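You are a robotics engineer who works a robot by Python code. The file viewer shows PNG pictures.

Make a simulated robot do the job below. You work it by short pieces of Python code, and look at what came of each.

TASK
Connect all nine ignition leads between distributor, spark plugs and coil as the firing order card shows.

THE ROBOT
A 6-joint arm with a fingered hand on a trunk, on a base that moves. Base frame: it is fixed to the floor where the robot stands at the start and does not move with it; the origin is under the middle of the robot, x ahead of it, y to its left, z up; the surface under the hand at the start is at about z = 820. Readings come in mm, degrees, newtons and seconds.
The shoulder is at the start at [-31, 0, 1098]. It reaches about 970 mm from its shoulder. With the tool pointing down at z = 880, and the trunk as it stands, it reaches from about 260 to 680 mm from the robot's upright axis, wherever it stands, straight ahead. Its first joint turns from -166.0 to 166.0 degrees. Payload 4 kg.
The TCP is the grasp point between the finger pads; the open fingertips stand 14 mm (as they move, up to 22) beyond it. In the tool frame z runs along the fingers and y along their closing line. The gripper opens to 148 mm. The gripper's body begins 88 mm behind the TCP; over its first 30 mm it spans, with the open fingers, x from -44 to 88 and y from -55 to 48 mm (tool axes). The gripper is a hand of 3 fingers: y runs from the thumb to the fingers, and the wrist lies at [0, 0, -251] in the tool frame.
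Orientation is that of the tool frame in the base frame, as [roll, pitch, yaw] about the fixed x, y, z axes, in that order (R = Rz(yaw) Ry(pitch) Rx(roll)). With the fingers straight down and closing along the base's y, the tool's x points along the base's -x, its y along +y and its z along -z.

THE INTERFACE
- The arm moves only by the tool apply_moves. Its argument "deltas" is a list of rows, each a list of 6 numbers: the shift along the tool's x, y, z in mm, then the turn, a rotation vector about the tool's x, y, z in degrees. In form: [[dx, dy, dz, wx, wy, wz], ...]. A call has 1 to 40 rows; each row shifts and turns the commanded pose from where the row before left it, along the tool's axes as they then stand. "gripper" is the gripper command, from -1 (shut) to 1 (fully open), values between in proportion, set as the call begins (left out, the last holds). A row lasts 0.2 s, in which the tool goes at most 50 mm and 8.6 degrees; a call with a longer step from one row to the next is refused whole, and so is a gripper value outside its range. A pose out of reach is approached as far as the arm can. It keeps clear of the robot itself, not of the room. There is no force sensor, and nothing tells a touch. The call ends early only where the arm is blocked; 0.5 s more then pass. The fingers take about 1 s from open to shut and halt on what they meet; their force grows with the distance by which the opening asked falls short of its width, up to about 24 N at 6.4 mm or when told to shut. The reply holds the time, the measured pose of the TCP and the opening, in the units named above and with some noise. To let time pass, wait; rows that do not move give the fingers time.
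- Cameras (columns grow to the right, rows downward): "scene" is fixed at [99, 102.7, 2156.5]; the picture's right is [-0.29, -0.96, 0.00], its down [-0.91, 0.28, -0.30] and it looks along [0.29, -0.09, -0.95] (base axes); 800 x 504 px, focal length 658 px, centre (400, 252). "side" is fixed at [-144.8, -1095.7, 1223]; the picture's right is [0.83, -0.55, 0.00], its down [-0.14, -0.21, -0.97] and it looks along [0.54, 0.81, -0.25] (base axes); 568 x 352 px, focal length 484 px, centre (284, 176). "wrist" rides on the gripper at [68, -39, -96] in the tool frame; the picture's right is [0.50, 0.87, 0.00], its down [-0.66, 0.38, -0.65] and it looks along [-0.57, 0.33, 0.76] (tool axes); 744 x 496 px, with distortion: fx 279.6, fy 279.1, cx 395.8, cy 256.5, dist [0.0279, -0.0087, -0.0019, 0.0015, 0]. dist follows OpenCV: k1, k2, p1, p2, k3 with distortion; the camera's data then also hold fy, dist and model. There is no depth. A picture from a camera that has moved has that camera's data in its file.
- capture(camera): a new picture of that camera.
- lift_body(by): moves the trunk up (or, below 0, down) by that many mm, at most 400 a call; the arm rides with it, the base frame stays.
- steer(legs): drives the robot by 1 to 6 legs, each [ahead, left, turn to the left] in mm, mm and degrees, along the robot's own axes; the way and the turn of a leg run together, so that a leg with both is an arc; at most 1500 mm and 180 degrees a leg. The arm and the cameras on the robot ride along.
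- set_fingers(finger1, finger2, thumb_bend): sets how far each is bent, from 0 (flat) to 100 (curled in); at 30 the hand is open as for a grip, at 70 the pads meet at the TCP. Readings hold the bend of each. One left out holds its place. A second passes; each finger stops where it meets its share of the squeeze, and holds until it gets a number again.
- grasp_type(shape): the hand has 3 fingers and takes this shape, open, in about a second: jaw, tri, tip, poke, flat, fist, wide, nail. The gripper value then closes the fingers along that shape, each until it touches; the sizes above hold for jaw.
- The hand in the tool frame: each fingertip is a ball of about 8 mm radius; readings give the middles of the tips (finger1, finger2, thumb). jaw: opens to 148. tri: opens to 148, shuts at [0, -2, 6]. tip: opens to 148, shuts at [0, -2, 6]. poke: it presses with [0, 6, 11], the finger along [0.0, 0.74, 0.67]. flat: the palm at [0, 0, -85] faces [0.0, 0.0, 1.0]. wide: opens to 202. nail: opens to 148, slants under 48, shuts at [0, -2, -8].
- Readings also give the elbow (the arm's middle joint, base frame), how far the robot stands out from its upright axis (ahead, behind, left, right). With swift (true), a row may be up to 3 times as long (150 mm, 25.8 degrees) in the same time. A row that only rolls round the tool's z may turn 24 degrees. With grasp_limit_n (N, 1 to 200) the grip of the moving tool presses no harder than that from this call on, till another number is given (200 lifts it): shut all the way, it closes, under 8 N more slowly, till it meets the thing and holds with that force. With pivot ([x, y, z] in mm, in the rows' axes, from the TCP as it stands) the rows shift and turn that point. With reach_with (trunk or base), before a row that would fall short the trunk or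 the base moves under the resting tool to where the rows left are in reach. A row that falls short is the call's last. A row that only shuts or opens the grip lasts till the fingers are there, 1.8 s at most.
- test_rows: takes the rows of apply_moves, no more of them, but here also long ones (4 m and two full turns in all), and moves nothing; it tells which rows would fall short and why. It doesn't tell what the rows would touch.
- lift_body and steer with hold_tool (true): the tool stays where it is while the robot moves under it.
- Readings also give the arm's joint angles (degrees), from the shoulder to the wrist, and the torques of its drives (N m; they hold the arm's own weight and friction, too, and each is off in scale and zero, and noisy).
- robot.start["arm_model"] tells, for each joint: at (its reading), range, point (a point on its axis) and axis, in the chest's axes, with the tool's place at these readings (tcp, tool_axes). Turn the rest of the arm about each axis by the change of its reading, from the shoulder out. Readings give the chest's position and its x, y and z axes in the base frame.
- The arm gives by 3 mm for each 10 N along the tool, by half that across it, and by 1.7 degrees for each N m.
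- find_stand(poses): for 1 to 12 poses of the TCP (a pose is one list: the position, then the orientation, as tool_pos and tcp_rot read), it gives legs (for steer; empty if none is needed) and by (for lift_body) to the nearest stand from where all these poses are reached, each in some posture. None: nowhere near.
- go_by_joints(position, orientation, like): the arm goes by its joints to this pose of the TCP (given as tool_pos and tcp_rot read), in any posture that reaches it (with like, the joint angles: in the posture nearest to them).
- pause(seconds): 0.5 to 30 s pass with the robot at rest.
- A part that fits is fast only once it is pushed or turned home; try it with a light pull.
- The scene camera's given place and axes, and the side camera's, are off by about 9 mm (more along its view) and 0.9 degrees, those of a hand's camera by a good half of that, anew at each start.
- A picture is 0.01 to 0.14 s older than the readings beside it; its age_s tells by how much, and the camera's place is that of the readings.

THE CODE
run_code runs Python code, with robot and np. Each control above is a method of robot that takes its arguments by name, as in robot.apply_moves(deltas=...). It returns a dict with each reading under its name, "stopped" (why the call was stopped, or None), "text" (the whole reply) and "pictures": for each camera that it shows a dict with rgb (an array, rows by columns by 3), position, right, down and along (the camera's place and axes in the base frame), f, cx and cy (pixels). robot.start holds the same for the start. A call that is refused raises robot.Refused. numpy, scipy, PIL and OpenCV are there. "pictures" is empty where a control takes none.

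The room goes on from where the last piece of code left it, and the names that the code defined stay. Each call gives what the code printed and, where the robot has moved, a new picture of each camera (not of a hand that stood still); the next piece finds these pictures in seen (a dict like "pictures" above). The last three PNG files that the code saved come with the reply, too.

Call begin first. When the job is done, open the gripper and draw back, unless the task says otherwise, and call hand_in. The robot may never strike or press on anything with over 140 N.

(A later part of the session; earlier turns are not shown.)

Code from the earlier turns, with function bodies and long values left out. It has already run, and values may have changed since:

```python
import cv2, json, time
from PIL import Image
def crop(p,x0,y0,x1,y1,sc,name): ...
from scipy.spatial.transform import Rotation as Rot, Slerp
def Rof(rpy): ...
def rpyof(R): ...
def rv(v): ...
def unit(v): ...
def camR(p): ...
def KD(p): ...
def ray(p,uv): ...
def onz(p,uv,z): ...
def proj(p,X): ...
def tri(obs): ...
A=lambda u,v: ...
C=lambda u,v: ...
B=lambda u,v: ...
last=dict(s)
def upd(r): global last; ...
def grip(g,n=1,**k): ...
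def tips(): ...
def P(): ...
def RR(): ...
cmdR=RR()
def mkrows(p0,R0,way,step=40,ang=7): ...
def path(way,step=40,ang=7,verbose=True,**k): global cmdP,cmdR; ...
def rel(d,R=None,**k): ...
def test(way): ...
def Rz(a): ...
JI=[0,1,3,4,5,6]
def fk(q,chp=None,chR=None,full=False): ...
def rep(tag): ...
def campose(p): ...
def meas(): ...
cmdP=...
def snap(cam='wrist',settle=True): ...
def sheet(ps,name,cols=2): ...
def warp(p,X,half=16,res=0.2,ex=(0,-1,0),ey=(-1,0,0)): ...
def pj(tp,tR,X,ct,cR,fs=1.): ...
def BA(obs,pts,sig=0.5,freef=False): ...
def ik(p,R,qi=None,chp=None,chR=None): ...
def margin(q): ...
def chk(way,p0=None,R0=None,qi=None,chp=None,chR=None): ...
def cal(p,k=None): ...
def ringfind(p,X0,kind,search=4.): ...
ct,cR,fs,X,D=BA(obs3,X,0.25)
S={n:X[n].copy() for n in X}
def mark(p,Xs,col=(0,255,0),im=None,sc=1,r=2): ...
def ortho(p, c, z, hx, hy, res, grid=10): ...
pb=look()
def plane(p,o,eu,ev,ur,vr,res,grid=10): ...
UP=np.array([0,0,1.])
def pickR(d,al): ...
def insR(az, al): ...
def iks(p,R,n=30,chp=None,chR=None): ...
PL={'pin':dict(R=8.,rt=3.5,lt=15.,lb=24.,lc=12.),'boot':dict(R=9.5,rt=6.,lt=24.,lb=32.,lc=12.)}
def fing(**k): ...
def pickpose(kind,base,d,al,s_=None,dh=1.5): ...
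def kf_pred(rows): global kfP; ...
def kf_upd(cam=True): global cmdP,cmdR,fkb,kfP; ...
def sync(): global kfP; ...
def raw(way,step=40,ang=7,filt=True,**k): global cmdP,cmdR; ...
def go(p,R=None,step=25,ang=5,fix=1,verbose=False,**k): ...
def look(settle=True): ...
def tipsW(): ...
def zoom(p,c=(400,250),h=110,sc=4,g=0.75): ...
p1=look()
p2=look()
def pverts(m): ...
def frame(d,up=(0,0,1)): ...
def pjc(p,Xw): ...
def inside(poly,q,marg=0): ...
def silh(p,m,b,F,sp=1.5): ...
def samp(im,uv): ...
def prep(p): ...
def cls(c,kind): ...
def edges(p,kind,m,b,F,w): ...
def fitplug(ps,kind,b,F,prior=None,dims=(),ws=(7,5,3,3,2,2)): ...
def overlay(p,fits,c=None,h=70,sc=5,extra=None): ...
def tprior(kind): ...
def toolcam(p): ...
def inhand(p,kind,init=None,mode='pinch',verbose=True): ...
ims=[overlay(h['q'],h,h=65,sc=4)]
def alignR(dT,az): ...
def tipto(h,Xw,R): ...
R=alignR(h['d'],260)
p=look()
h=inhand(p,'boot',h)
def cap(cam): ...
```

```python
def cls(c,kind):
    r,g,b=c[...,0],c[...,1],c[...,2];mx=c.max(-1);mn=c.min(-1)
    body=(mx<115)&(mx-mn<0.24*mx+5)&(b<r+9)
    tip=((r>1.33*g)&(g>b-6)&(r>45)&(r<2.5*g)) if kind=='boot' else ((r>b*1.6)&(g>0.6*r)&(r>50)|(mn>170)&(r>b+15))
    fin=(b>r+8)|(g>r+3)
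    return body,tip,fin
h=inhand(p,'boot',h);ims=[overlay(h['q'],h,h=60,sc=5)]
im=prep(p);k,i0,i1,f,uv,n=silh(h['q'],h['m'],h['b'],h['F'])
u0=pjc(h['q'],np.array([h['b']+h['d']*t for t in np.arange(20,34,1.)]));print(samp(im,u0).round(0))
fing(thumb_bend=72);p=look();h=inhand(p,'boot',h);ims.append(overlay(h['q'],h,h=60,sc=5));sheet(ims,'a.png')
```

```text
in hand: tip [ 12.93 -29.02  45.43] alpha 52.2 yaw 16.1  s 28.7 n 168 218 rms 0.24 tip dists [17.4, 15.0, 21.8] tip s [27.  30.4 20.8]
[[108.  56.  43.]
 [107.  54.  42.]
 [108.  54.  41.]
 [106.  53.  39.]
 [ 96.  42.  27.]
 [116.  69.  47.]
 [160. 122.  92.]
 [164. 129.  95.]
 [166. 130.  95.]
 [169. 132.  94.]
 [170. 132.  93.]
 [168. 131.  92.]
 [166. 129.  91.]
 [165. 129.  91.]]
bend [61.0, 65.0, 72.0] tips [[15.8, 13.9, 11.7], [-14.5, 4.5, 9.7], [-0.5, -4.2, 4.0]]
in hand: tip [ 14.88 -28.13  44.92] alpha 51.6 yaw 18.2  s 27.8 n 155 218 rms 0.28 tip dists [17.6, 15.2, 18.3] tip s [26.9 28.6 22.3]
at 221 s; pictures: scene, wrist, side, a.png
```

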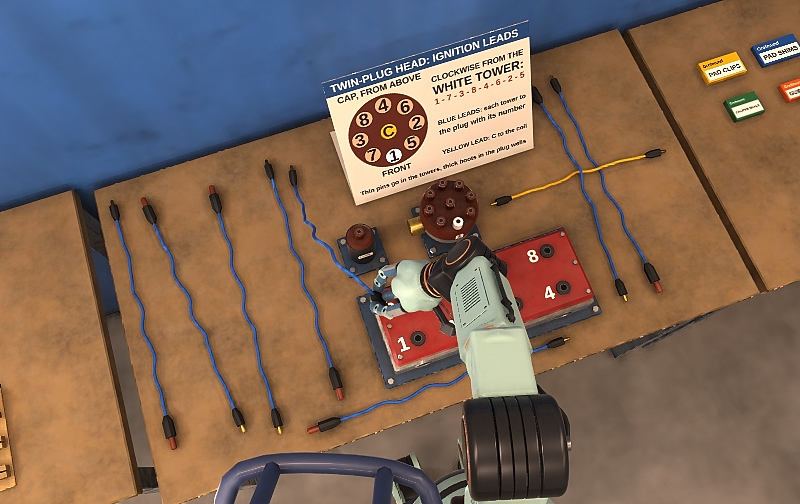

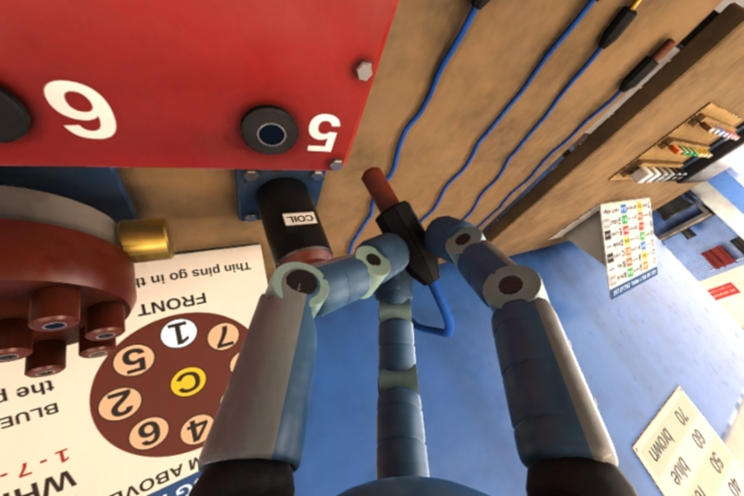

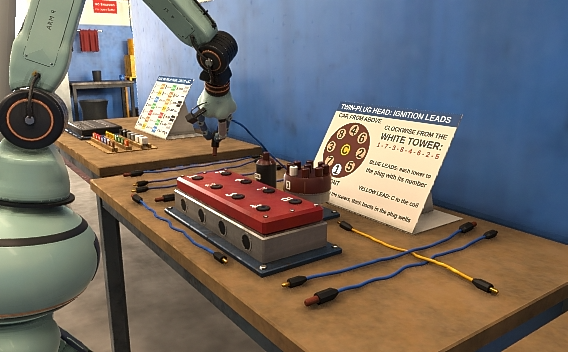

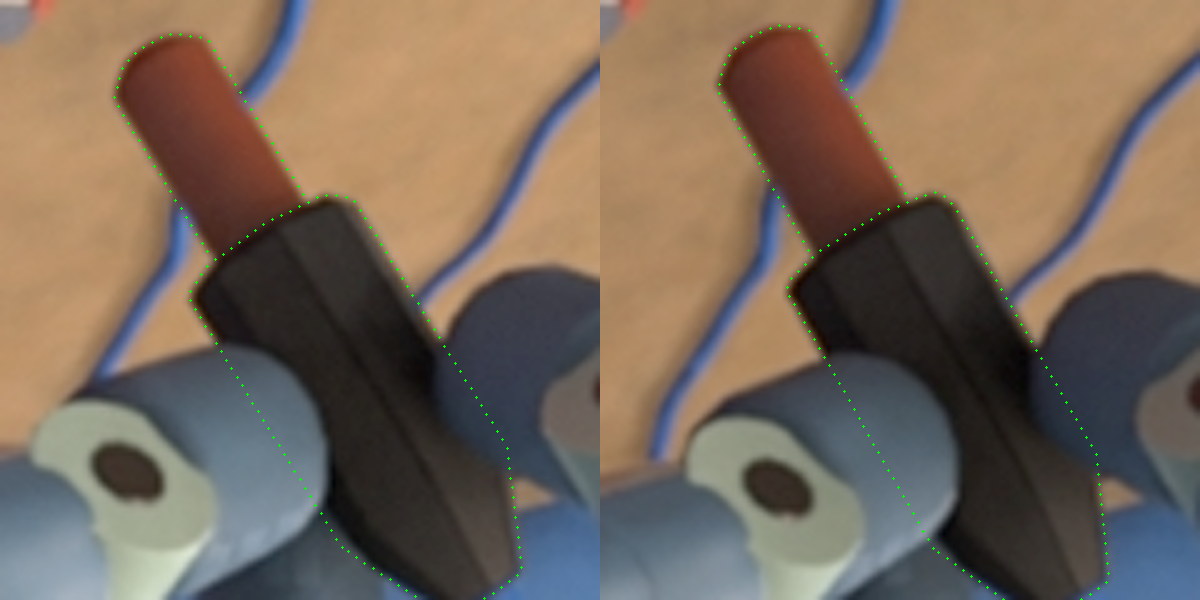

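```python
def mkh(h,d=None,tip=None):
    g=dict(h)
    if d is not None: g['d']=unit(d)
    if tip is not None: g['tip']=np.array(tip,float)
    return g
for az in (250,260,270,280):
    R=alignR(h['d'],az);print(az,chk([(tipto(h,S['w1']+[0,0,30],R),R),(tipto(h,S['w1']-[0,0,25],R),R)]))
R=alignR(h['d'],270)
go(tipto(h,S['w1']+[0,10,40],R),R,step=10,ang=3,fix=0)
p=look();h=inhand(p,'boot',h);R=alignR(h['d'],270)
go(tipto(h,S['w1']+[0,0,12],R),R,step=4,ang=2,fix=2,verbose=True)
p=look();h=inhand(p,'boot',h)
def circ(c,r,n=24): a=np.linspace(0,2*np.pi,n,endpoint=False);return np.array(c)+r*np.stack([np.cos(a),np.sin(a),0*a],1)
def w2t(p,Xw): return (np.atleast_2d(Xw)-p['tp'])@p['tR']
Image.fromarray(overlay(h['q'],h,h=90,sc=4,extra=w2t(p,circ(S['w1'],6.5)))).save('a.png')
sd1=cap('side');crop(sd1,150,110,270,210,7,'b.png')
```

```text
250 {'q': array([  39.,   16.,    0.,  145.,   78.,   61., -189.]), 'margin': np.float64(-17.4), 'err': np.float64(0.0), 'jump': np.float64(16.7)}
260 {'q': array([  38.,   18.,    0.,  138.,   69.,   64., -187.]), 'margin': np.float64(-14.6), 'err': np.float64(0.0), 'jump': np.float64(17.3)}
270 {'q': array([  36.,   21.,    0.,  132.,   60.,   67., -185.]), 'margin': np.float64(-12.6), 'err': np.float64(0.0), 'jump': np.float64(13.8)}
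280 {'q': array([  33.,   23.,    0.,  125.,   53.,   71., -183.]), 'margin': np.float64(-11.4), 'err': np.float64(0.0), 'jump': np.float64(11.6)}
['out of reach, approached as far as the arm can: row 10 (row 10: joint 6 at its end (1 is at the shoulder); short by 5.0 mm and 2.0 degrees)']
Traceback (most recent call last):
  File "code26", line 10, in <module>
    go(tipto(h,S['w1']+[0,10,40],R),R,step=10,ang=3,fix=0)
    ~~^^^^^^^^^^^^^^^^^^^^^^^^^^^^^^^^^^^^^^^^^^^^^^^^^^^^
  File "code17", line 34, in go
    if not raw([(p,R)],step,ang,**k): raise RuntimeError('move failed at %s q %s'%(P(),last['joint angles']))
                                      ^^^^^^^^^^^^^^^^^^^^^^^^^^^^^^^^^^^^^^^^^^^^^^^^^^^^^^^^^^^^^^^^^^^^^^^
RuntimeError: move failed at [ 318.6   -2.1 1018.1] q [34.3, 9.5, 0.0, 131.6, 57.3, 71.3, -172.2]
at 224 s; pictures: scene, wrist, side
```

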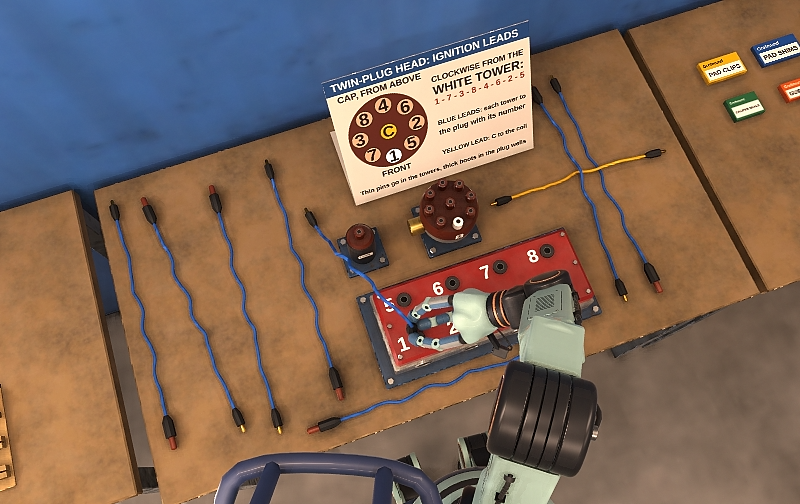

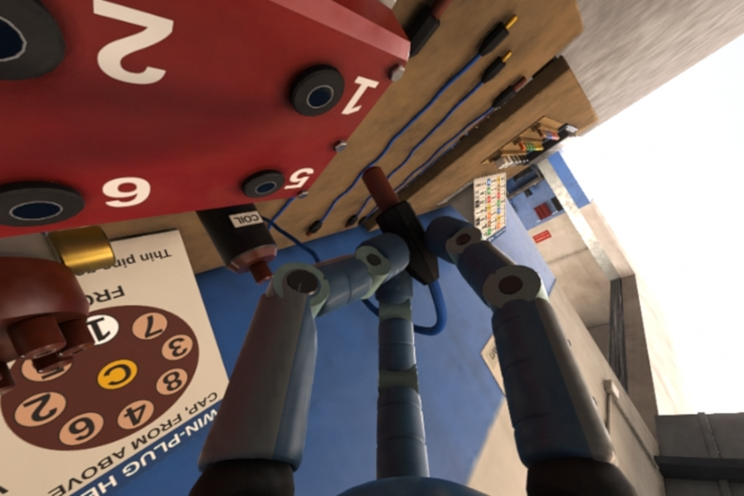

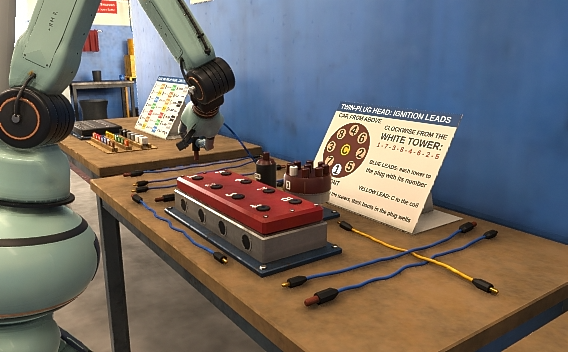

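```python
def safe(way,mm=2):
    c=chk(way)
    if c['margin']<mm or c['err']>1 or c['jump']>35: raise RuntimeError('unsafe '+str(c))
    return c
R=alignR(h['d'],270);R=rv([-12,0,0])@R
print(R@h['d'])
tgt=np.array([356,-15,920.7])
print(safe([(tipto(h,tgt+[0,0,40],R),R),(tipto(h,tgt,R),R)],0-1))
go(tipto(h,tgt+[0,0,40],R),R,step=10,ang=3,fix=0)
go(tipto(h,tgt+[0,0,8],R),R,step=4,ang=2,fix=2,verbose=True)
def fingflow(pa_,pb_,h):
    # shift of the plug's body in the picture between two looks
    q=h['q'];V=pverts(h['m'])[0];uv=pjc(q,h['b']+V@h['F'].T);hull=cv2.convexHull(uv.astype(np.float32)).astype(np.int32)
    mk=np.zeros(pa_['rgb'].shape[:2],np.uint8);cv2.fillConvexPoly(mk,hull,1);mk=cv2.dilate(mk,np.ones((5,5),np.uint8))
    a=cv2.cvtColor(pa_['rgb'],cv2.COLOR_RGB2GRAY).astype(np.float32);b=cv2.cvtColor(pb_['rgb'],cv2.COLOR_RGB2GRAY).astype(np.float32)
    try: cc,Wm=cv2.findTransformECC(a,b,np.eye(2,3,dtype=np.float32),cv2.MOTION_TRANSLATION,(3,30,1e-4),mk,3);return Wm[:,2]
    except Exception as e: return np.array([np.nan,np.nan])
p0=look()
for z in (6,4,3,2,1,0,-1,-2,-3,-4):
    raw([(tipto(h,tgt+[0,0,z],R),R)],2,1,filt=False);p=look(False);fl=fingflow(p0,p,h)
    print(z,fl,last['joint torques'],last['fingertips'])
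    if np.linalg.norm(fl)>1.0: break
Image.fromarray(overlay(toolcam(p),h,h=90,sc=4)).save('a.png')
```

```text
[-0.   -0.21 -0.98]
{'q': array([  30.,   13.,    0.,  127.,   56.,   59., -172.]), 'margin': np.float64(0.4), 'err': np.float64(0.0), 'jump': np.float64(7.8)}
at [354.8  -21.35 983.2 ] err [ 0.25  0.17 -0.15] sd 0.27 fkb [0.38 0.71 0.51] q [29.5, 12.0, 0.0, 127.3, 55.2, 60.0, -170.1]
6 [0.4  0.66] [1.07, -10.63, -0.22, -3.06, 0.56, 0.65, -0.06] [[15.8, 13.9, 11.7], [-13.9, 2.9, 10.6], [0.2, -5.3, 3.5]]
4 [0.61 0.78] [0.95, -10.55, -0.27, -3.12, 0.59, 0.67, -0.07] [[15.8, 13.9, 11.7], [-13.9, 2.9, 10.6], [0.2, -5.3, 3.5]]
3 [0.65 0.88] [0.97, -10.55, -0.22, -3.18, 0.6, 0.67, -0.06] [[15.8, 13.9, 11.7], [-13.9, 2.9, 10.6], [0.2, -5.3, 3.5]]
at 230 s; pictures: scene, wrist, side, a.png
```

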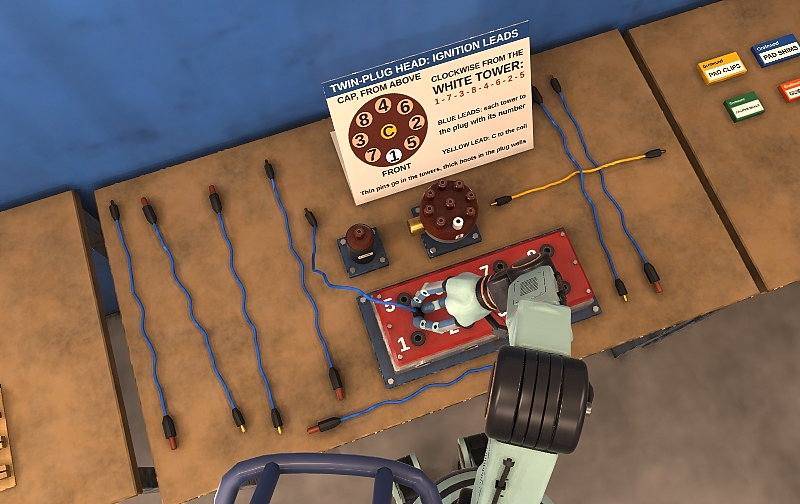

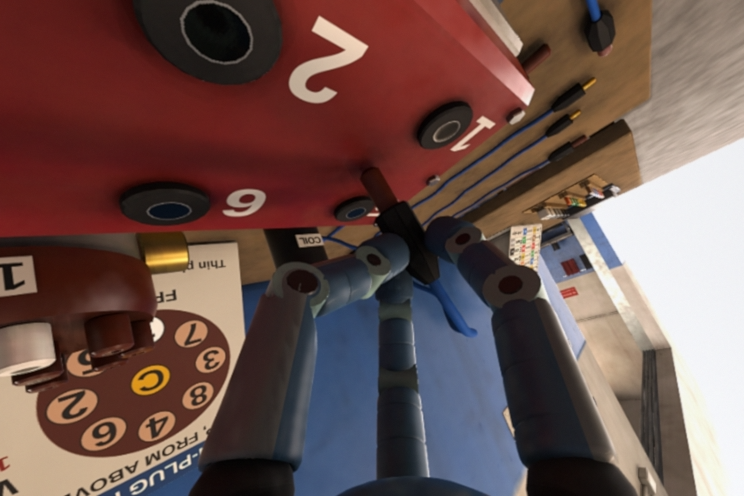

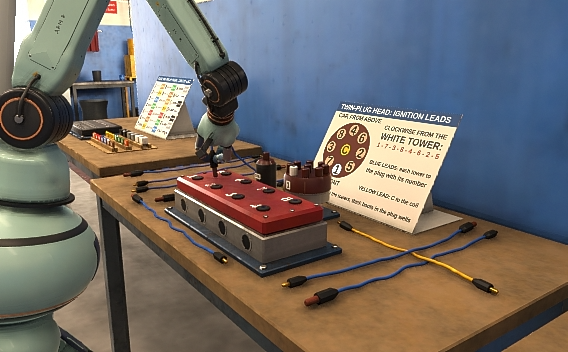

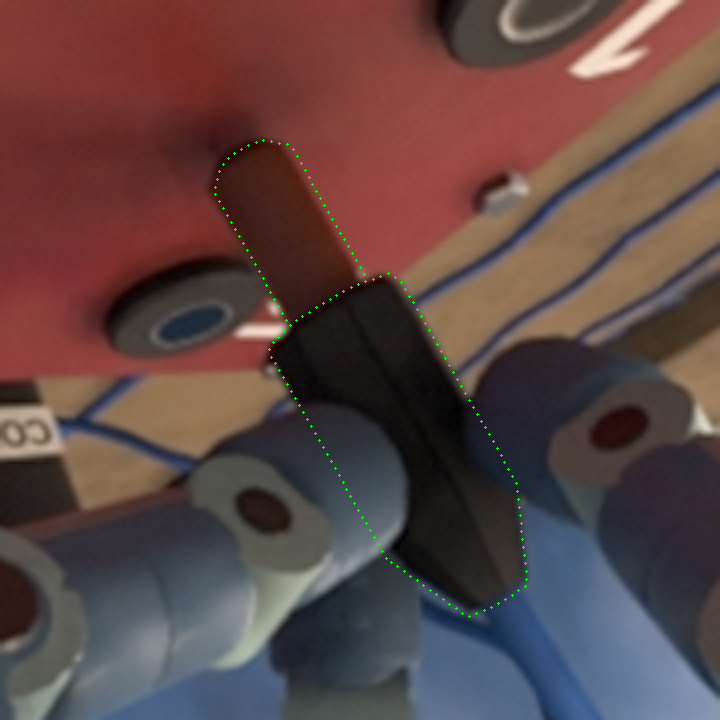

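```python
def tau(): return np.array(last['joint torques'])[JI]
def force(t0,Xw):
    pp,Rt,o,a=fk(last['joint angles'],full=True)
    J=np.cross(a,(Xw-o)/1000.)
    w=1/np.array([.15,.15,.1,.04,.04,.04])
    return -np.linalg.lstsq(J*w[:,None],(tau()-t0)*w,rcond=None)[0]
t0=tau()
for z in (2,1,0,-1,-2,-3,-4,-5,-6):
    raw([(tipto(h,tgt+[0,0,z],R),R)],2,1,filt=False);F=force(t0,tgt)
    print(z,F,tau()-t0,last['fingertips'])
    if F[2]>3: break
p=look()
Image.fromarray(overlay(toolcam(p),h,h=90,sc=4)).save('a.png')
```

```text
2 [ 0.44  0.53 -0.88] [ 0.2  -0.34 -0.05 -0.05  0.04  0.  ] [[15.8, 13.9, 11.7], [-13.9, 2.9, 10.6], [0.2, -5.3, 3.5]]
1 [0.16 0.03 0.07] [ 0.19  0.12  0.12 -0.02  0.01 -0.01] [[15.8, 13.9, 11.7], [-13.9, 2.9, 10.6], [0.2, -5.3, 3.5]]
0 [ 0.34  0.42 -0.62] [ 0.11 -0.14 -0.12 -0.06  0.03  0.02] [[15.8, 13.9, 11.7], [-13.9, 2.9, 10.6], [0.2, -5.3, 3.5]]
-1 [1.22 1.78 0.08] [ 0.92  0.4   0.05 -0.38 -0.27  0.  ] [[15.8, 13.9, 11.7], [-13.8, 3.8, 9.4], [0.2, -5.3, 3.5]]
-2 [0.72 1.25 2.11] [ 0.36  0.5   0.48 -0.41 -0.55  0.04] [[15.8, 13.9, 11.7], [-13.8, 3.8, 9.4], [0.4, -4.5, 2.4]]
-3 [0.79 1.18 2.74] [ 0.    1.04  0.26 -0.57 -0.58  0.  ] [[15.8, 13.9, 11.7], [-13.7, 4.9, 9.8], [0.4, -4.5, 2.4]]
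-4 [0.8  2.04 4.17] [ 1.15  1.44  0.76 -0.6  -1.   -0.02] [[14.8, 15.5, 11.4], [-13.7, 4.9, 9.8], [0.4, -4.5, 2.4]]
at 234 s; pictures: scene, wrist, side, a.png
```

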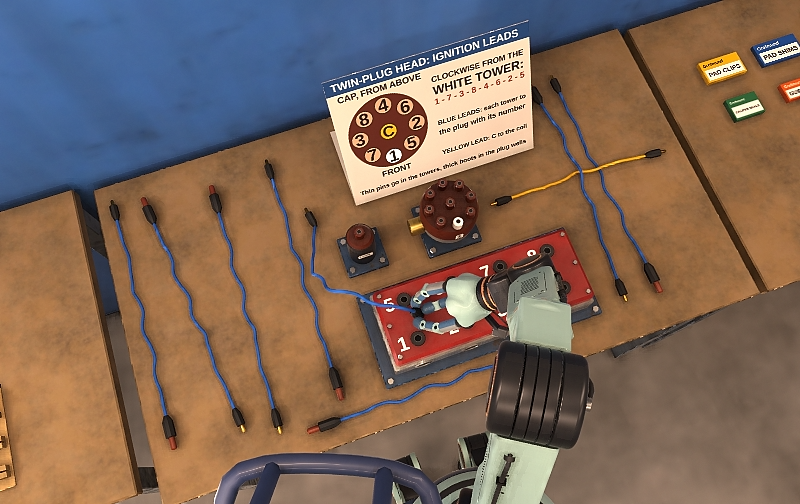

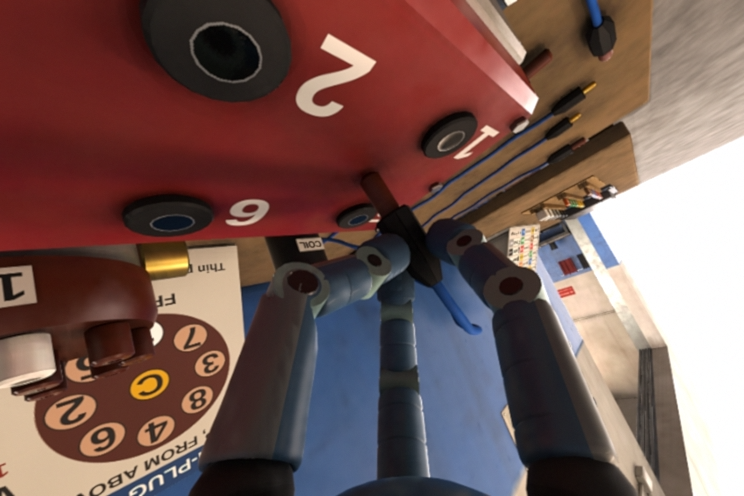

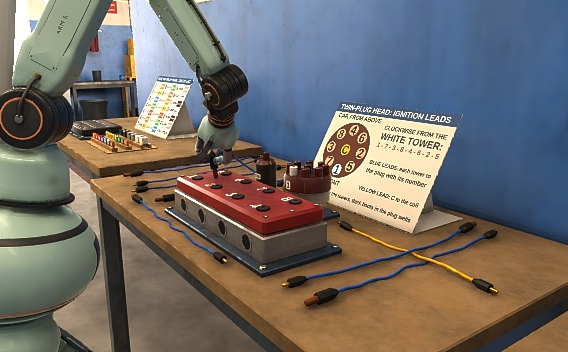

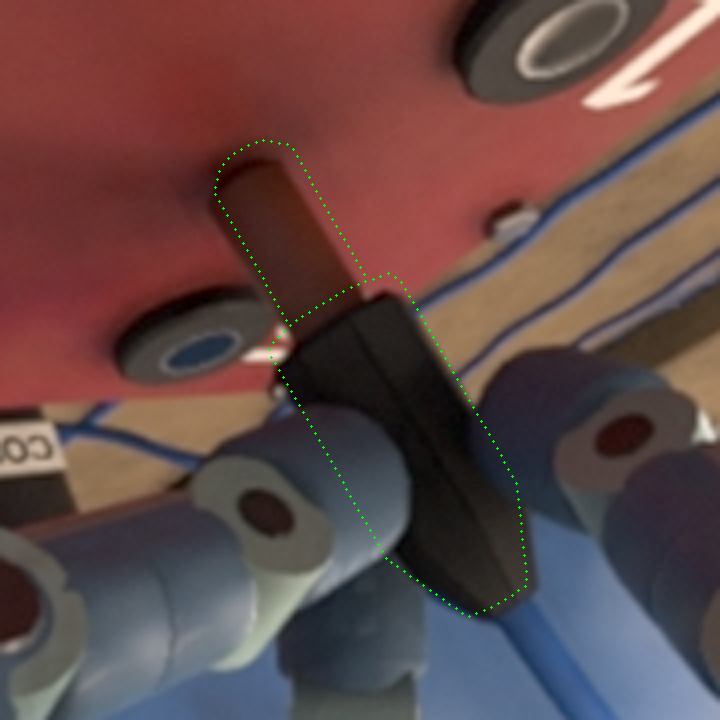

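```python
raw([(cmdP+[0,0,1],None)],2,1,filt=False)
fing(thumb_bend=62)
T=tips();c=(T[0]+T[1])/2;e=unit(T[0]-T[1]);cW=cmdP+cmdR@c;eW=cmdR@e
N=tgt.copy();L=np.linalg.norm(cW-N);print(c,e,cW,L)
way=[]
for f in np.linspace(0,1,9)[1:]:
    Rn=rv(eW*(-22*f))@cmdR
    if f==1: print('tool z',cmdR[:,2],Rn[:,2])
    cn=N+L*unit((1-f)*unit(cW-N)+f*UP)
    way.append((cn-Rn@c,Rn))
print(chk(way))
```

```text
bend [61.0, 64.0, 62.0] tips [[15.3, 14.2, 11.3], [-13.7, 4.9, 9.8], [-0.3, -23.3, 5.6]]
[ 0.8   9.55 10.55] [0.95 0.31 0.05] [353.5   -7.5  970.01] 49.94394082577615
tool z [ 0.19  0.64 -0.74] [ 0.2   0.88 -0.44]
{'q': array([  36.,   29.,    0.,  121.,   61.,   79., -186.]), 'margin': np.float64(-14.1), 'err': np.float64(0.0), 'jump': np.float64(2.5)}
at 236 s; pictures: scene, wrist, side
```

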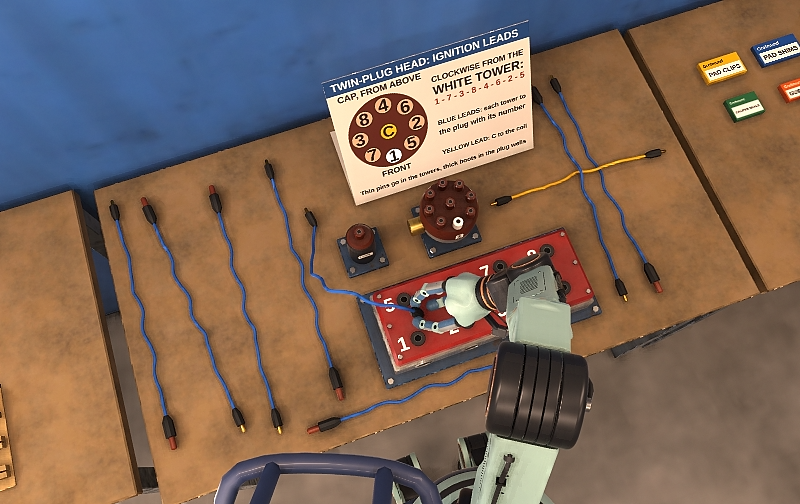

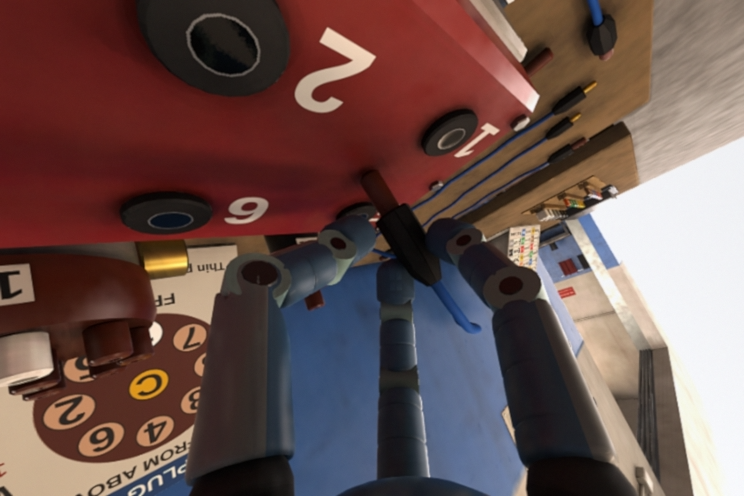

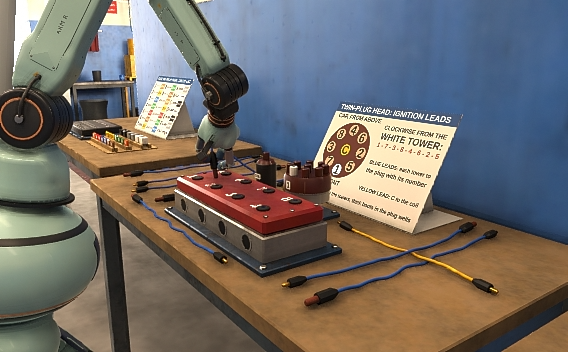

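```python
way=[]
for f in np.linspace(0,1,11)[1:]:
    Rn=rv(eW*(32*f))@cmdR
    cn=N+L*unit((1-f)*unit(cW-N)+f*UP)
    way.append((cn-Rn@c,Rn))
print(Rn[:,2],safe(way,0))
ims=[]
for i,w in enumerate(way):
    raw([w],2,1.1)
    if i in (4,9): p=look();ims.append(zoom(p,(400,240),90,3));print(last['fingertips'],last['joint torques'])
fing(thumb_bend=72);p=look();ims.append(zoom(p,(400,240),90,3))
sheet(ims,'a.png',3)
```

```text
[ 0.13  0.15 -0.98] {'q': array([  11.,    2.,    0.,  128.,   20.,   37., -123.]), 'margin': np.float64(3.0), 'err': np.float64(0.0), 'jump': np.float64(7.1)}
[[14.4, 15.9, 12.3], [-15.0, 4.5, 10.1], [-0.3, -23.3, 5.6]] [1.7, -8.28, -0.12, -3.07, -0.13, -0.44, -0.08]
[[14.4, 15.9, 12.3], [-15.0, 4.5, 10.1], [-0.3, -23.3, 5.6]] [1.62, -7.31, -0.12, -3.04, -0.31, -0.43, -0.07]
bend [61.0, 64.0, 72.0] tips [[14.4, 15.9, 12.3], [-15.0, 4.5, 10.1], [-0.2, -3.6, 3.4]]
at 249 s; pictures: scene, wrist, side, a.png
```

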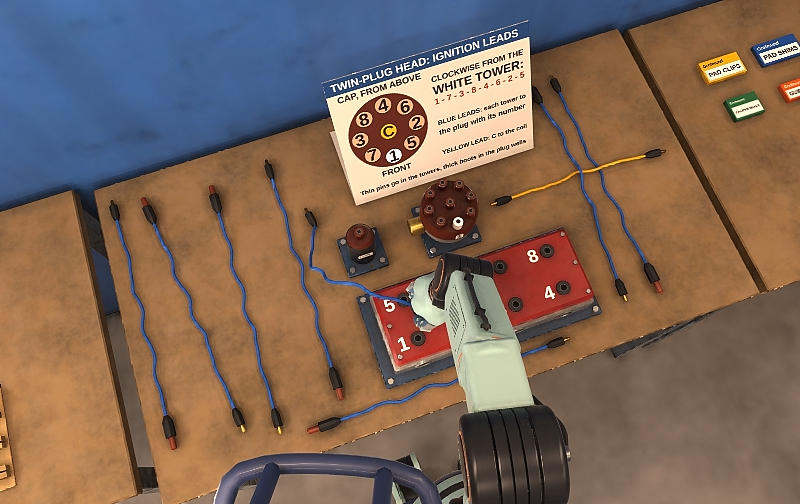

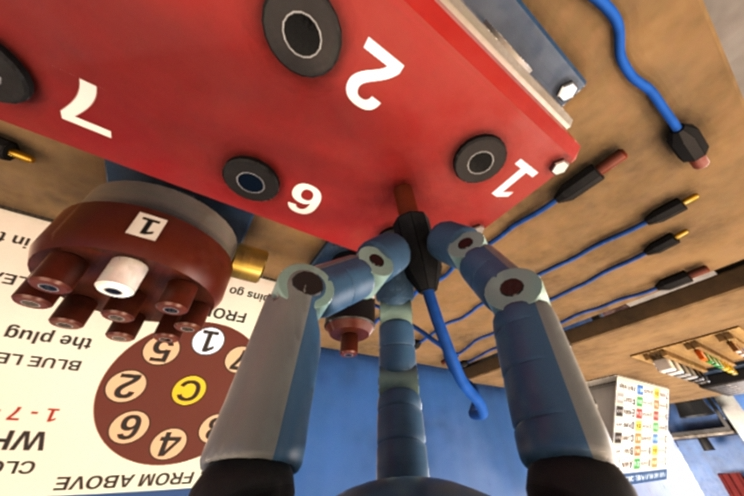

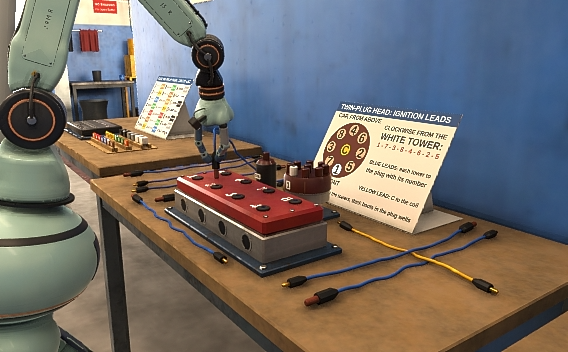

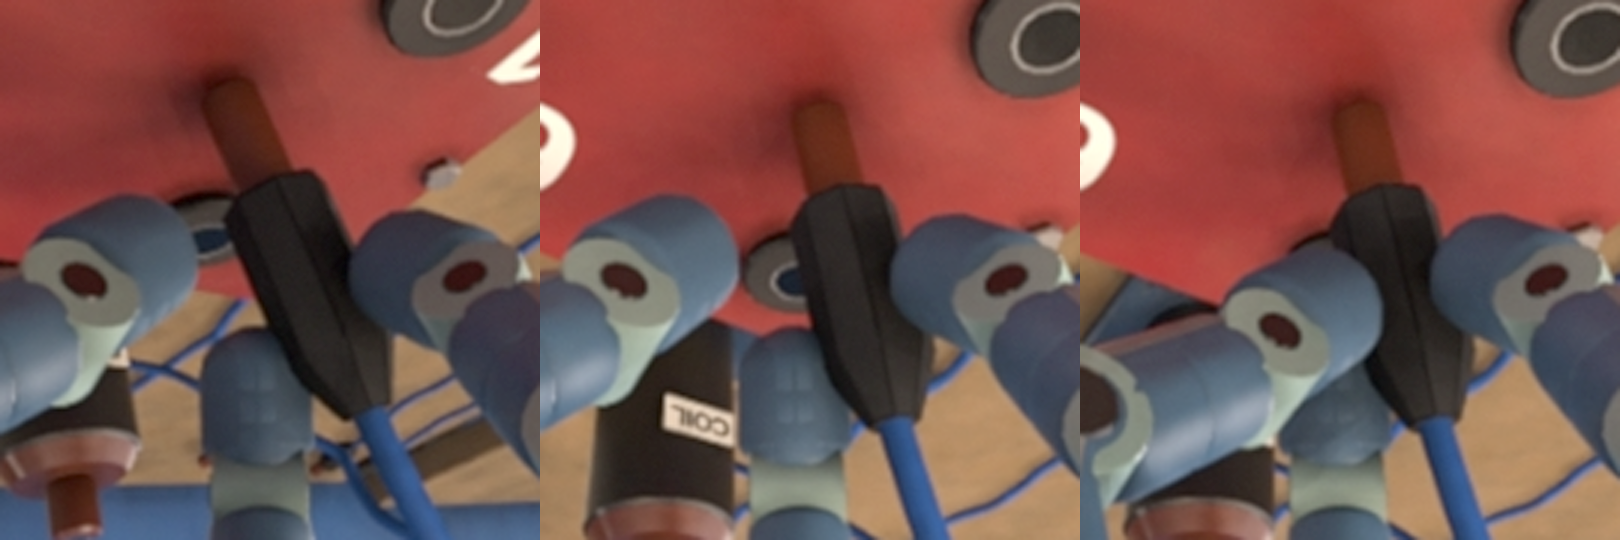

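```python
def inhand(p,kind,init=None,mode='pinch',verbose=True,zt=None,d0=None,sd0=3.,ws=(8,5,3)):
    q=toolcam(p);T=p['tips'];m=PL[kind]
    mid=(T[0]+T[1])/2 if mode=='pinch' else T.mean(0)
    def prior(b,F):
        v=mid-b;v=v-F[:,2]*(v@F[:,2])
        r=[v[0]/0.6,v[1]/(2 if mode=='pinch' else 1),v[2]/2]
        if zt is not None: r.append(((p['tp']+p['tR']@(b+F[:,2]*m['lt']))[2]-zt)/0.1)
        if d0 is not None: r+=list((F[:,2]-d0)/np.radians(sd0))
        return r
    inits=[] if init is None else [(init['b'],init['F'])]
    if init is None:
        dds=[d0] if d0 is not None else [np.array([0,-np.sin(np.radians(al)),np.cos(np.radians(al))]) for al in ((15,30,42) if mode=='pinch' else (0,))]
        for dd in dds:
            for s_ in (m['lb']-14,m['lb']-10,m['lb']-6,m['lb']-2): inits.append((mid+dd*s_,frame(dd,(0,-1,0))))
    fs_=[]
    for b,F in inits:
        try: fs_.append(fitplug(q,kind,b,F,prior,ws=ws))
        except Exception as e: pass
    f=max(fs_,key=lambda f:f['n']);fs_=[fitplug(q,kind,f['b'],f['F']@rv([0,0,a]),prior,ws=(3,2,2)) for a in (0,15,30)]
    f=max(fs_,key=lambda f:f['n']-40*f['rms']);f['q']=q;dd=f['d']
    v=mid-f['b'];f['s']=-v@dd
    if verbose: print('in hand: tip',f['tip'],'alpha %.1f yaw %.1f  s %.1f'%(np.degrees(np.arctan2(-dd[1],dd[2])),np.degrees(np.arcsin(dd[0])),f['s']),'n',f['n'],f['N'],'rms %.2f'%f['rms'],
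        'tip dists',[round(float(np.linalg.norm(np.cross(t-f['b'],dd))),1) for t in T],'tip s',((f['b']-T)@dd).round(1),'| world tip',p['tp']+p['tR']@f['tip'],'dir',p['tR']@dd)
    return f
fing(thumb_bend=75);p=look()
h=inhand(p,'boot',zt=920.7,d0=p['tR'].T@-UP,sd0=10);h2=inhand(p,'boot',h);ims=[overlay(h['q'],h,h=60,sc=4)]
go(cmdP+[0,0,14],None,step=3,fix=1);p=look();h=inhand(p,'boot',h);ims.append(overlay(h['q'],h,h=60,sc=4))
sheet(ims,'a.png')
```

```text
bend [61.0, 64.0, 74.0] tips [[13.3, 16.0, 12.0], [-15.0, 4.5, 10.1], [0.1, 0.7, 1.3]]
in hand: tip [ 7.   -2.16 58.54] alpha 16.7 yaw 9.3  s 26.0 n 96 186 rms 0.20 tip dists [14.8, 15.8, 13.9] tip s [24.4 27.5 32.3] | world tip [357.95 -17.69 920.7 ] dir [-0.   -0.15 -0.99]
in hand: tip [ 7.07 -2.25 58.41] alpha 16.7 yaw 9.3  s 25.9 n 95 186 rms 0.21 tip dists [14.8, 15.8, 13.8] tip s [24.3 27.5 32.2] | world tip [357.88 -17.8  920.81] dir [-0.   -0.15 -0.99]
in hand: tip [ 14.79 -20.77  43.05] alpha 38.6 yaw 16.4  s 22.9 n 95 218 rms 0.35 tip dists [15.8, 15.3, 8.3] tip s [20.1 25.8 24.4] | world tip [351.07 -40.04 945.98] dir [-0.1  -0.5  -0.86]
at 254 s; pictures: scene, wrist, side, a.png
```

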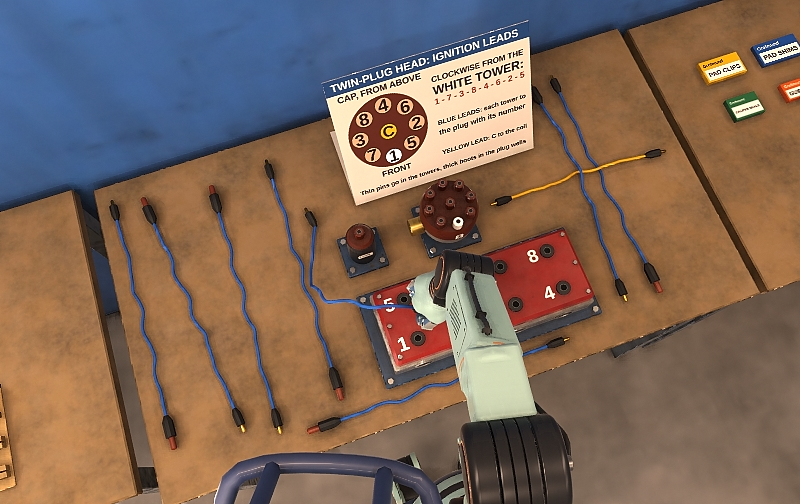

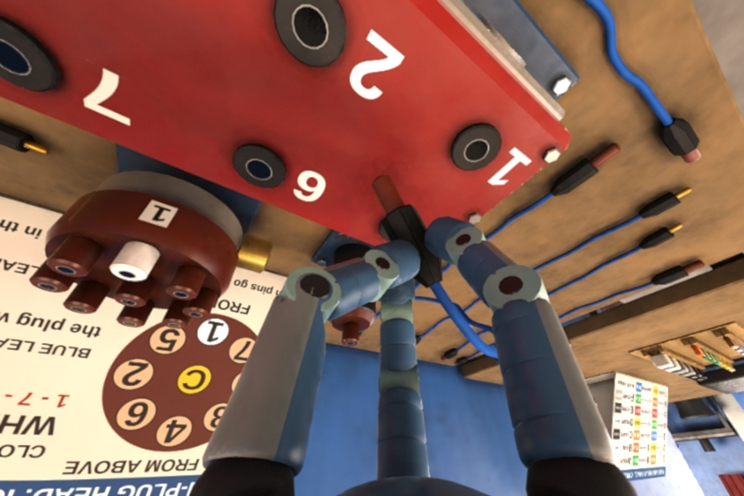

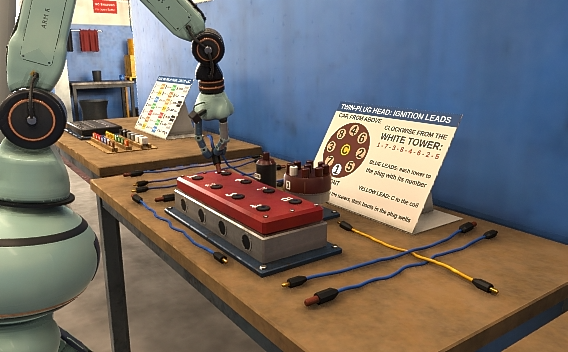

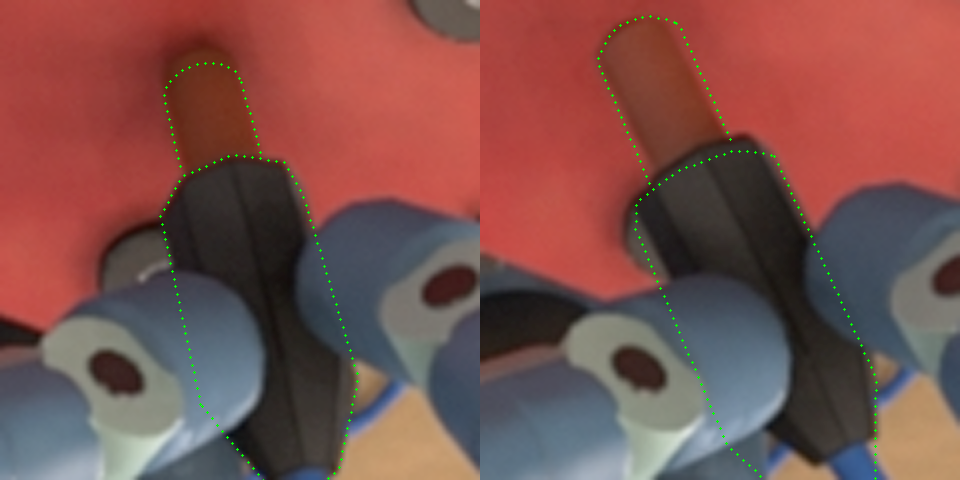

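```python
go(cmdP+[-20,90,20],None,step=8,fix=1);p=look();h=inhand(p,'boot');ims=[overlay(h['q'],h,h=65,sc=4)]
go(cmdP+[0,20,0],None,step=8,fix=1);p=look();h2=inhand(p,'boot');ims.append(overlay(h2['q'],h2,h=65,sc=4))
sheet(ims,'a.png');print(last['fingertips'])
```

```text
in hand: tip [ 10.02 -19.79  53.32] alpha 40.8 yaw 13.6  s 28.8 n 145 206 rms 0.27 tip dists [17.9, 15.2, 17.8] tip s [26.8 30.7 29.8] | world tip [337.28  53.02 956.4 ] dir [-0.06 -0.54 -0.84]
in hand: tip [  6.82 -16.39  56.  ] alpha 32.6 yaw 7.8  s 29.1 n 126 196 rms 0.25 tip dists [16.0, 15.2, 14.2] tip s [28.  30.2 31.7] | world tip [340.33  77.09 954.82] dir [ 0.04 -0.41 -0.91]
[[15.5, 14.1, 12.2], [-13.9, 5.5, 8.8], [0.4, 1.4, 2.0]]
at 260 s; pictures: scene, wrist, side, a.png
```

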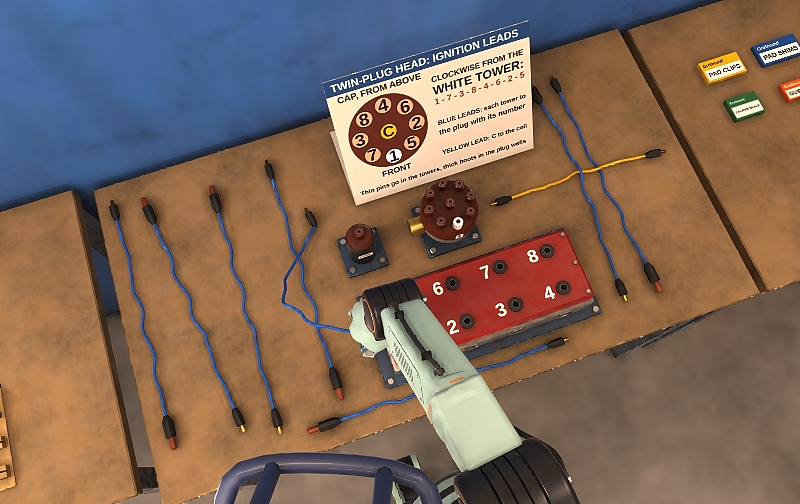

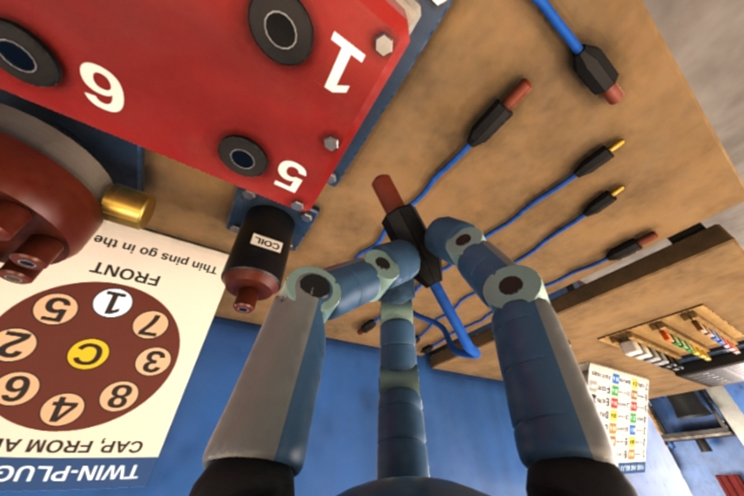

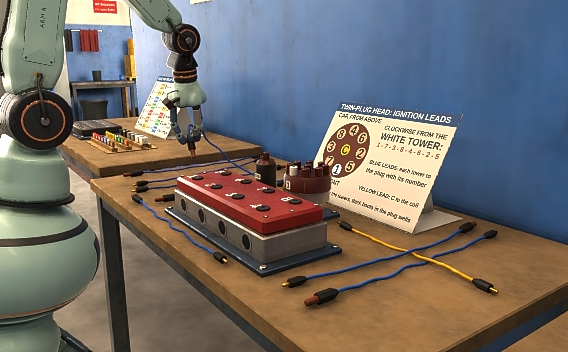

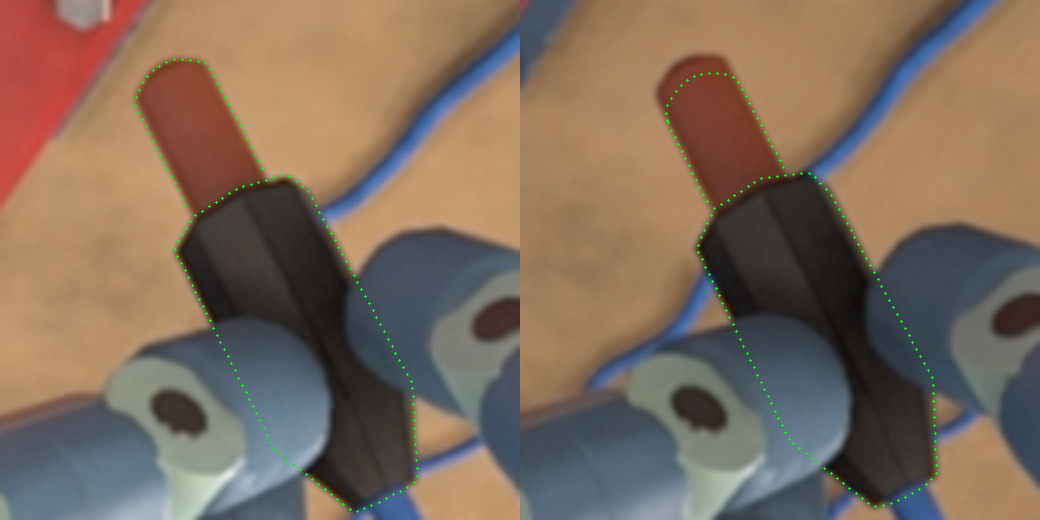

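```python
for ps in ([pb],[p1],[p],[p1,p]):
    f=fitplug(ps,'boot',[281.6,177.9,829.3],frame([-1,-.03,0]),tprior('boot'),('R','rt','lt','lb','lc','re','ch'),ws=(6,5,4,3,2,2))
    print(f['b'],f['d'],{k:round(float(v),2) for k,v in f['m'].items()},f['n'],f['N'],f['rms'])
f=fitplug([p1],'boot',[281.6,177.9,829.3],frame([-1,-.03,0]),None,ws=(6,5,4,3,2,2));print('free',f['b'],f['d'])
g=fitplug([p],'boot',[281.6,177.9,829.3],frame([-1,-.03,0]),None,ws=(6,5,4,3,2,2));print('free',g['b'],g['d'])
sheet([overlay(p1,f,h=55,sc=5),overlay(p,g,h=55,sc=5)],'a.png')
```

```text
[281.58 177.87 829.35] [-1.   -0.03 -0.  ] {'R': 9.66, 'rt': 6.12, 'lt': 23.5, 'lb': 31.96, 'lc': 11.89, 're': 4.4, 'ch': 2.69, 'cl': 2.0} 169 196 0.19061681826782942
[282.46 177.48 829.35] [-1.   -0.04  0.  ] {'R': 9.58, 'rt': 5.85, 'lt': 23.74, 'lb': 31.88, 'lc': 10.54, 're': 3.11, 'ch': 2.21, 'cl': 2.0} 134 170 0.14151474681016746
[282.43 176.67 829.35] [-1.   -0.04 -0.  ] {'R': 9.44, 'rt': 1.43, 'lt': 23.94, 'lb': 31.32, 'lc': 11.96, 're': 4.56, 'ch': -0.19, 'cl': 2.0} 126 139 0.17992962897362982
[282.07 177.25 828.79] [-1.   -0.04  0.01] {'R': 9.62, 'rt': 5.83, 'lt': 23.38, 'lb': 31.97, 'lc': 8.97, 're': 5.68, 'ch': 1.23, 'cl': 2.0} 250 312 0.1800468993007333
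free [282.9  177.72 829.78] [-1.   -0.05 -0.02]
free [282.5  179.58 824.78] [-1.   -0.   -0.06]
at 260 s; pictures: a.png
```

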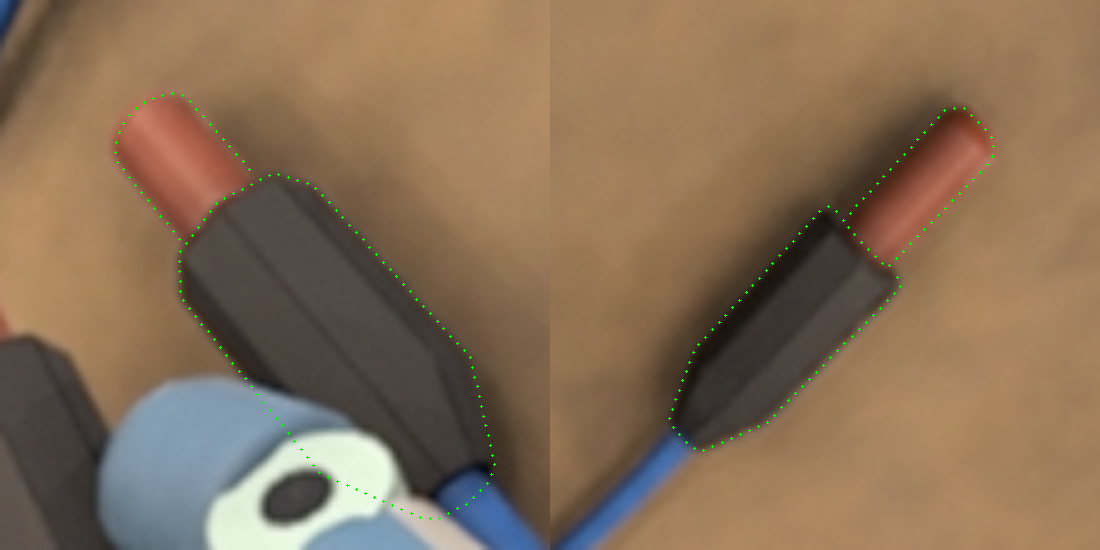

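```python
def inhand(p,kind,init=None,mode='pinch',verbose=True,zt=None,d0=None,sd0=3.,ws=(8,5,3),smid=None):
    q=toolcam(p);T=p['tips'];m=PL[kind]
    mid=(T[0]+T[1])/2 if mode=='pinch' else T.mean(0)
    def prior(b,F):
        v=mid-b;s_=-v@F[:,2];v=v-F[:,2]*(v@F[:,2])
        r=[v[0]/0.6,v[1]/(2 if mode=='pinch' else 0.8),v[2]/2]
        if zt is not None: r.append(((p['tp']+p['tR']@(b+F[:,2]*m['lt']))[2]-zt)/0.1)
        if d0 is not None: r+=list((F[:,2]-d0)/np.radians(sd0))
        if smid is not None: r.append((s_-smid)/0.5)
        return r
    def sc_(f): return f['n']-30*f['rms']-0.5*np.sum(np.square(prior(f['b'],f['F'])))
    def tryf(L,ws):
        out=[]
        for b,F in L:
            try: out.append(fitplug(q,kind,b,F,prior,ws=ws))
            except Exception as e: pass
        return out
    inits=[] if init is None else [(init['b'],init['F'])]
    if init is None:
        dds=[d0] if d0 is not None else [np.array([0,-np.sin(np.radians(al)),np.cos(np.radians(al))]) for al in ((15,30,42) if mode=='pinch' else (0,))]
        for dd in dds:
            for s_ in (m['lb']-14,m['lb']-10,m['lb']-6,m['lb']-2): inits.append((mid+dd*s_,frame(dd,(0,-1,0))))
    f=max(tryf(inits,ws),key=sc_)
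    ax=unit(np.cross(f['b']-ct,f['d']));c=f['b']-f['d']*10
    L=[(f['b'],f['F'])]+[(c+rv(ax*a)@(f['b']-c),rv(ax*a)@f['F']) for a in (-10,-5,5,10)]+[(f['b']+f['d']*a,f['F']) for a in (-2.5,2.5)]
    f=max(tryf(L,(4,3,2)),key=sc_)
    f=max(tryf([(f['b'],f['F']@rv([0,0,a])) for a in (0,15,30)],(3,2,2)),key=sc_);f['q']=q;dd=f['d']
    v=mid-f['b'];f['s']=-v@dd
    if verbose: print('in hand: tip',f['tip'],'alpha %.1f yaw %.1f  s %.1f'%(np.degrees(np.arctan2(-dd[1],dd[2])),np.degrees(np.arcsin(dd[0])),f['s']),'n',f['n'],f['N'],'rms %.2f'%f['rms'],
        'tipd',[round(float(np.linalg.norm(np.cross(t-f['b'],dd))),1) for t in T],'tips',((f['b']-T)@dd).round(1),'| W',p['tp']+p['tR']@f['tip'],p['tR']@dd)
    return f
t=time.time();h=inhand(p,'boot');print(time.time()-t)
for az in (260,270,280,290):
    R=alignR(h['d'],az);print(az,chk([(tipto(h,S['w1']+[0,0,30],R),R),(tipto(h,S['w1']-[0,0,25],R),R)]))
```

```text
in hand: tip [ 10.06 -19.78  53.41] alpha 40.6 yaw 13.6  s 28.9 n 147 206 rms 0.26 tipd [17.9, 15.1, 17.7] tips [26.9 30.8 29.9] | W [337.28  73.01 956.44] [-0.06 -0.54 -0.84]
2.3193273544311523
260 {'q': array([  33.,   10.,    0.,  140.,   65.,   54., -173.]), 'margin': np.float64(-1.3), 'err': np.float64(0.0), 'jump': np.float64(17.4)}
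270 {'q': array([  32.,   13.,    0.,  134.,   57.,   58., -173.]), 'margin': np.float64(-1.2), 'err': np.float64(0.0), 'jump': np.float64(19.4)}
280 {'q': array([  30.,   16.,    0.,  129.,   50.,   61., -174.]), 'margin': np.float64(-1.6), 'err': np.float64(0.0), 'jump': np.float64(21.3)}
290 {'q': array([  28.,   18.,    0.,  123.,   43.,   65., -175.]), 'margin': np.float64(-2.5), 'err': np.float64(0.0), 'jump': np.float64(19.5)}
at 260 s; pictures: none, as the robot has not moved
```

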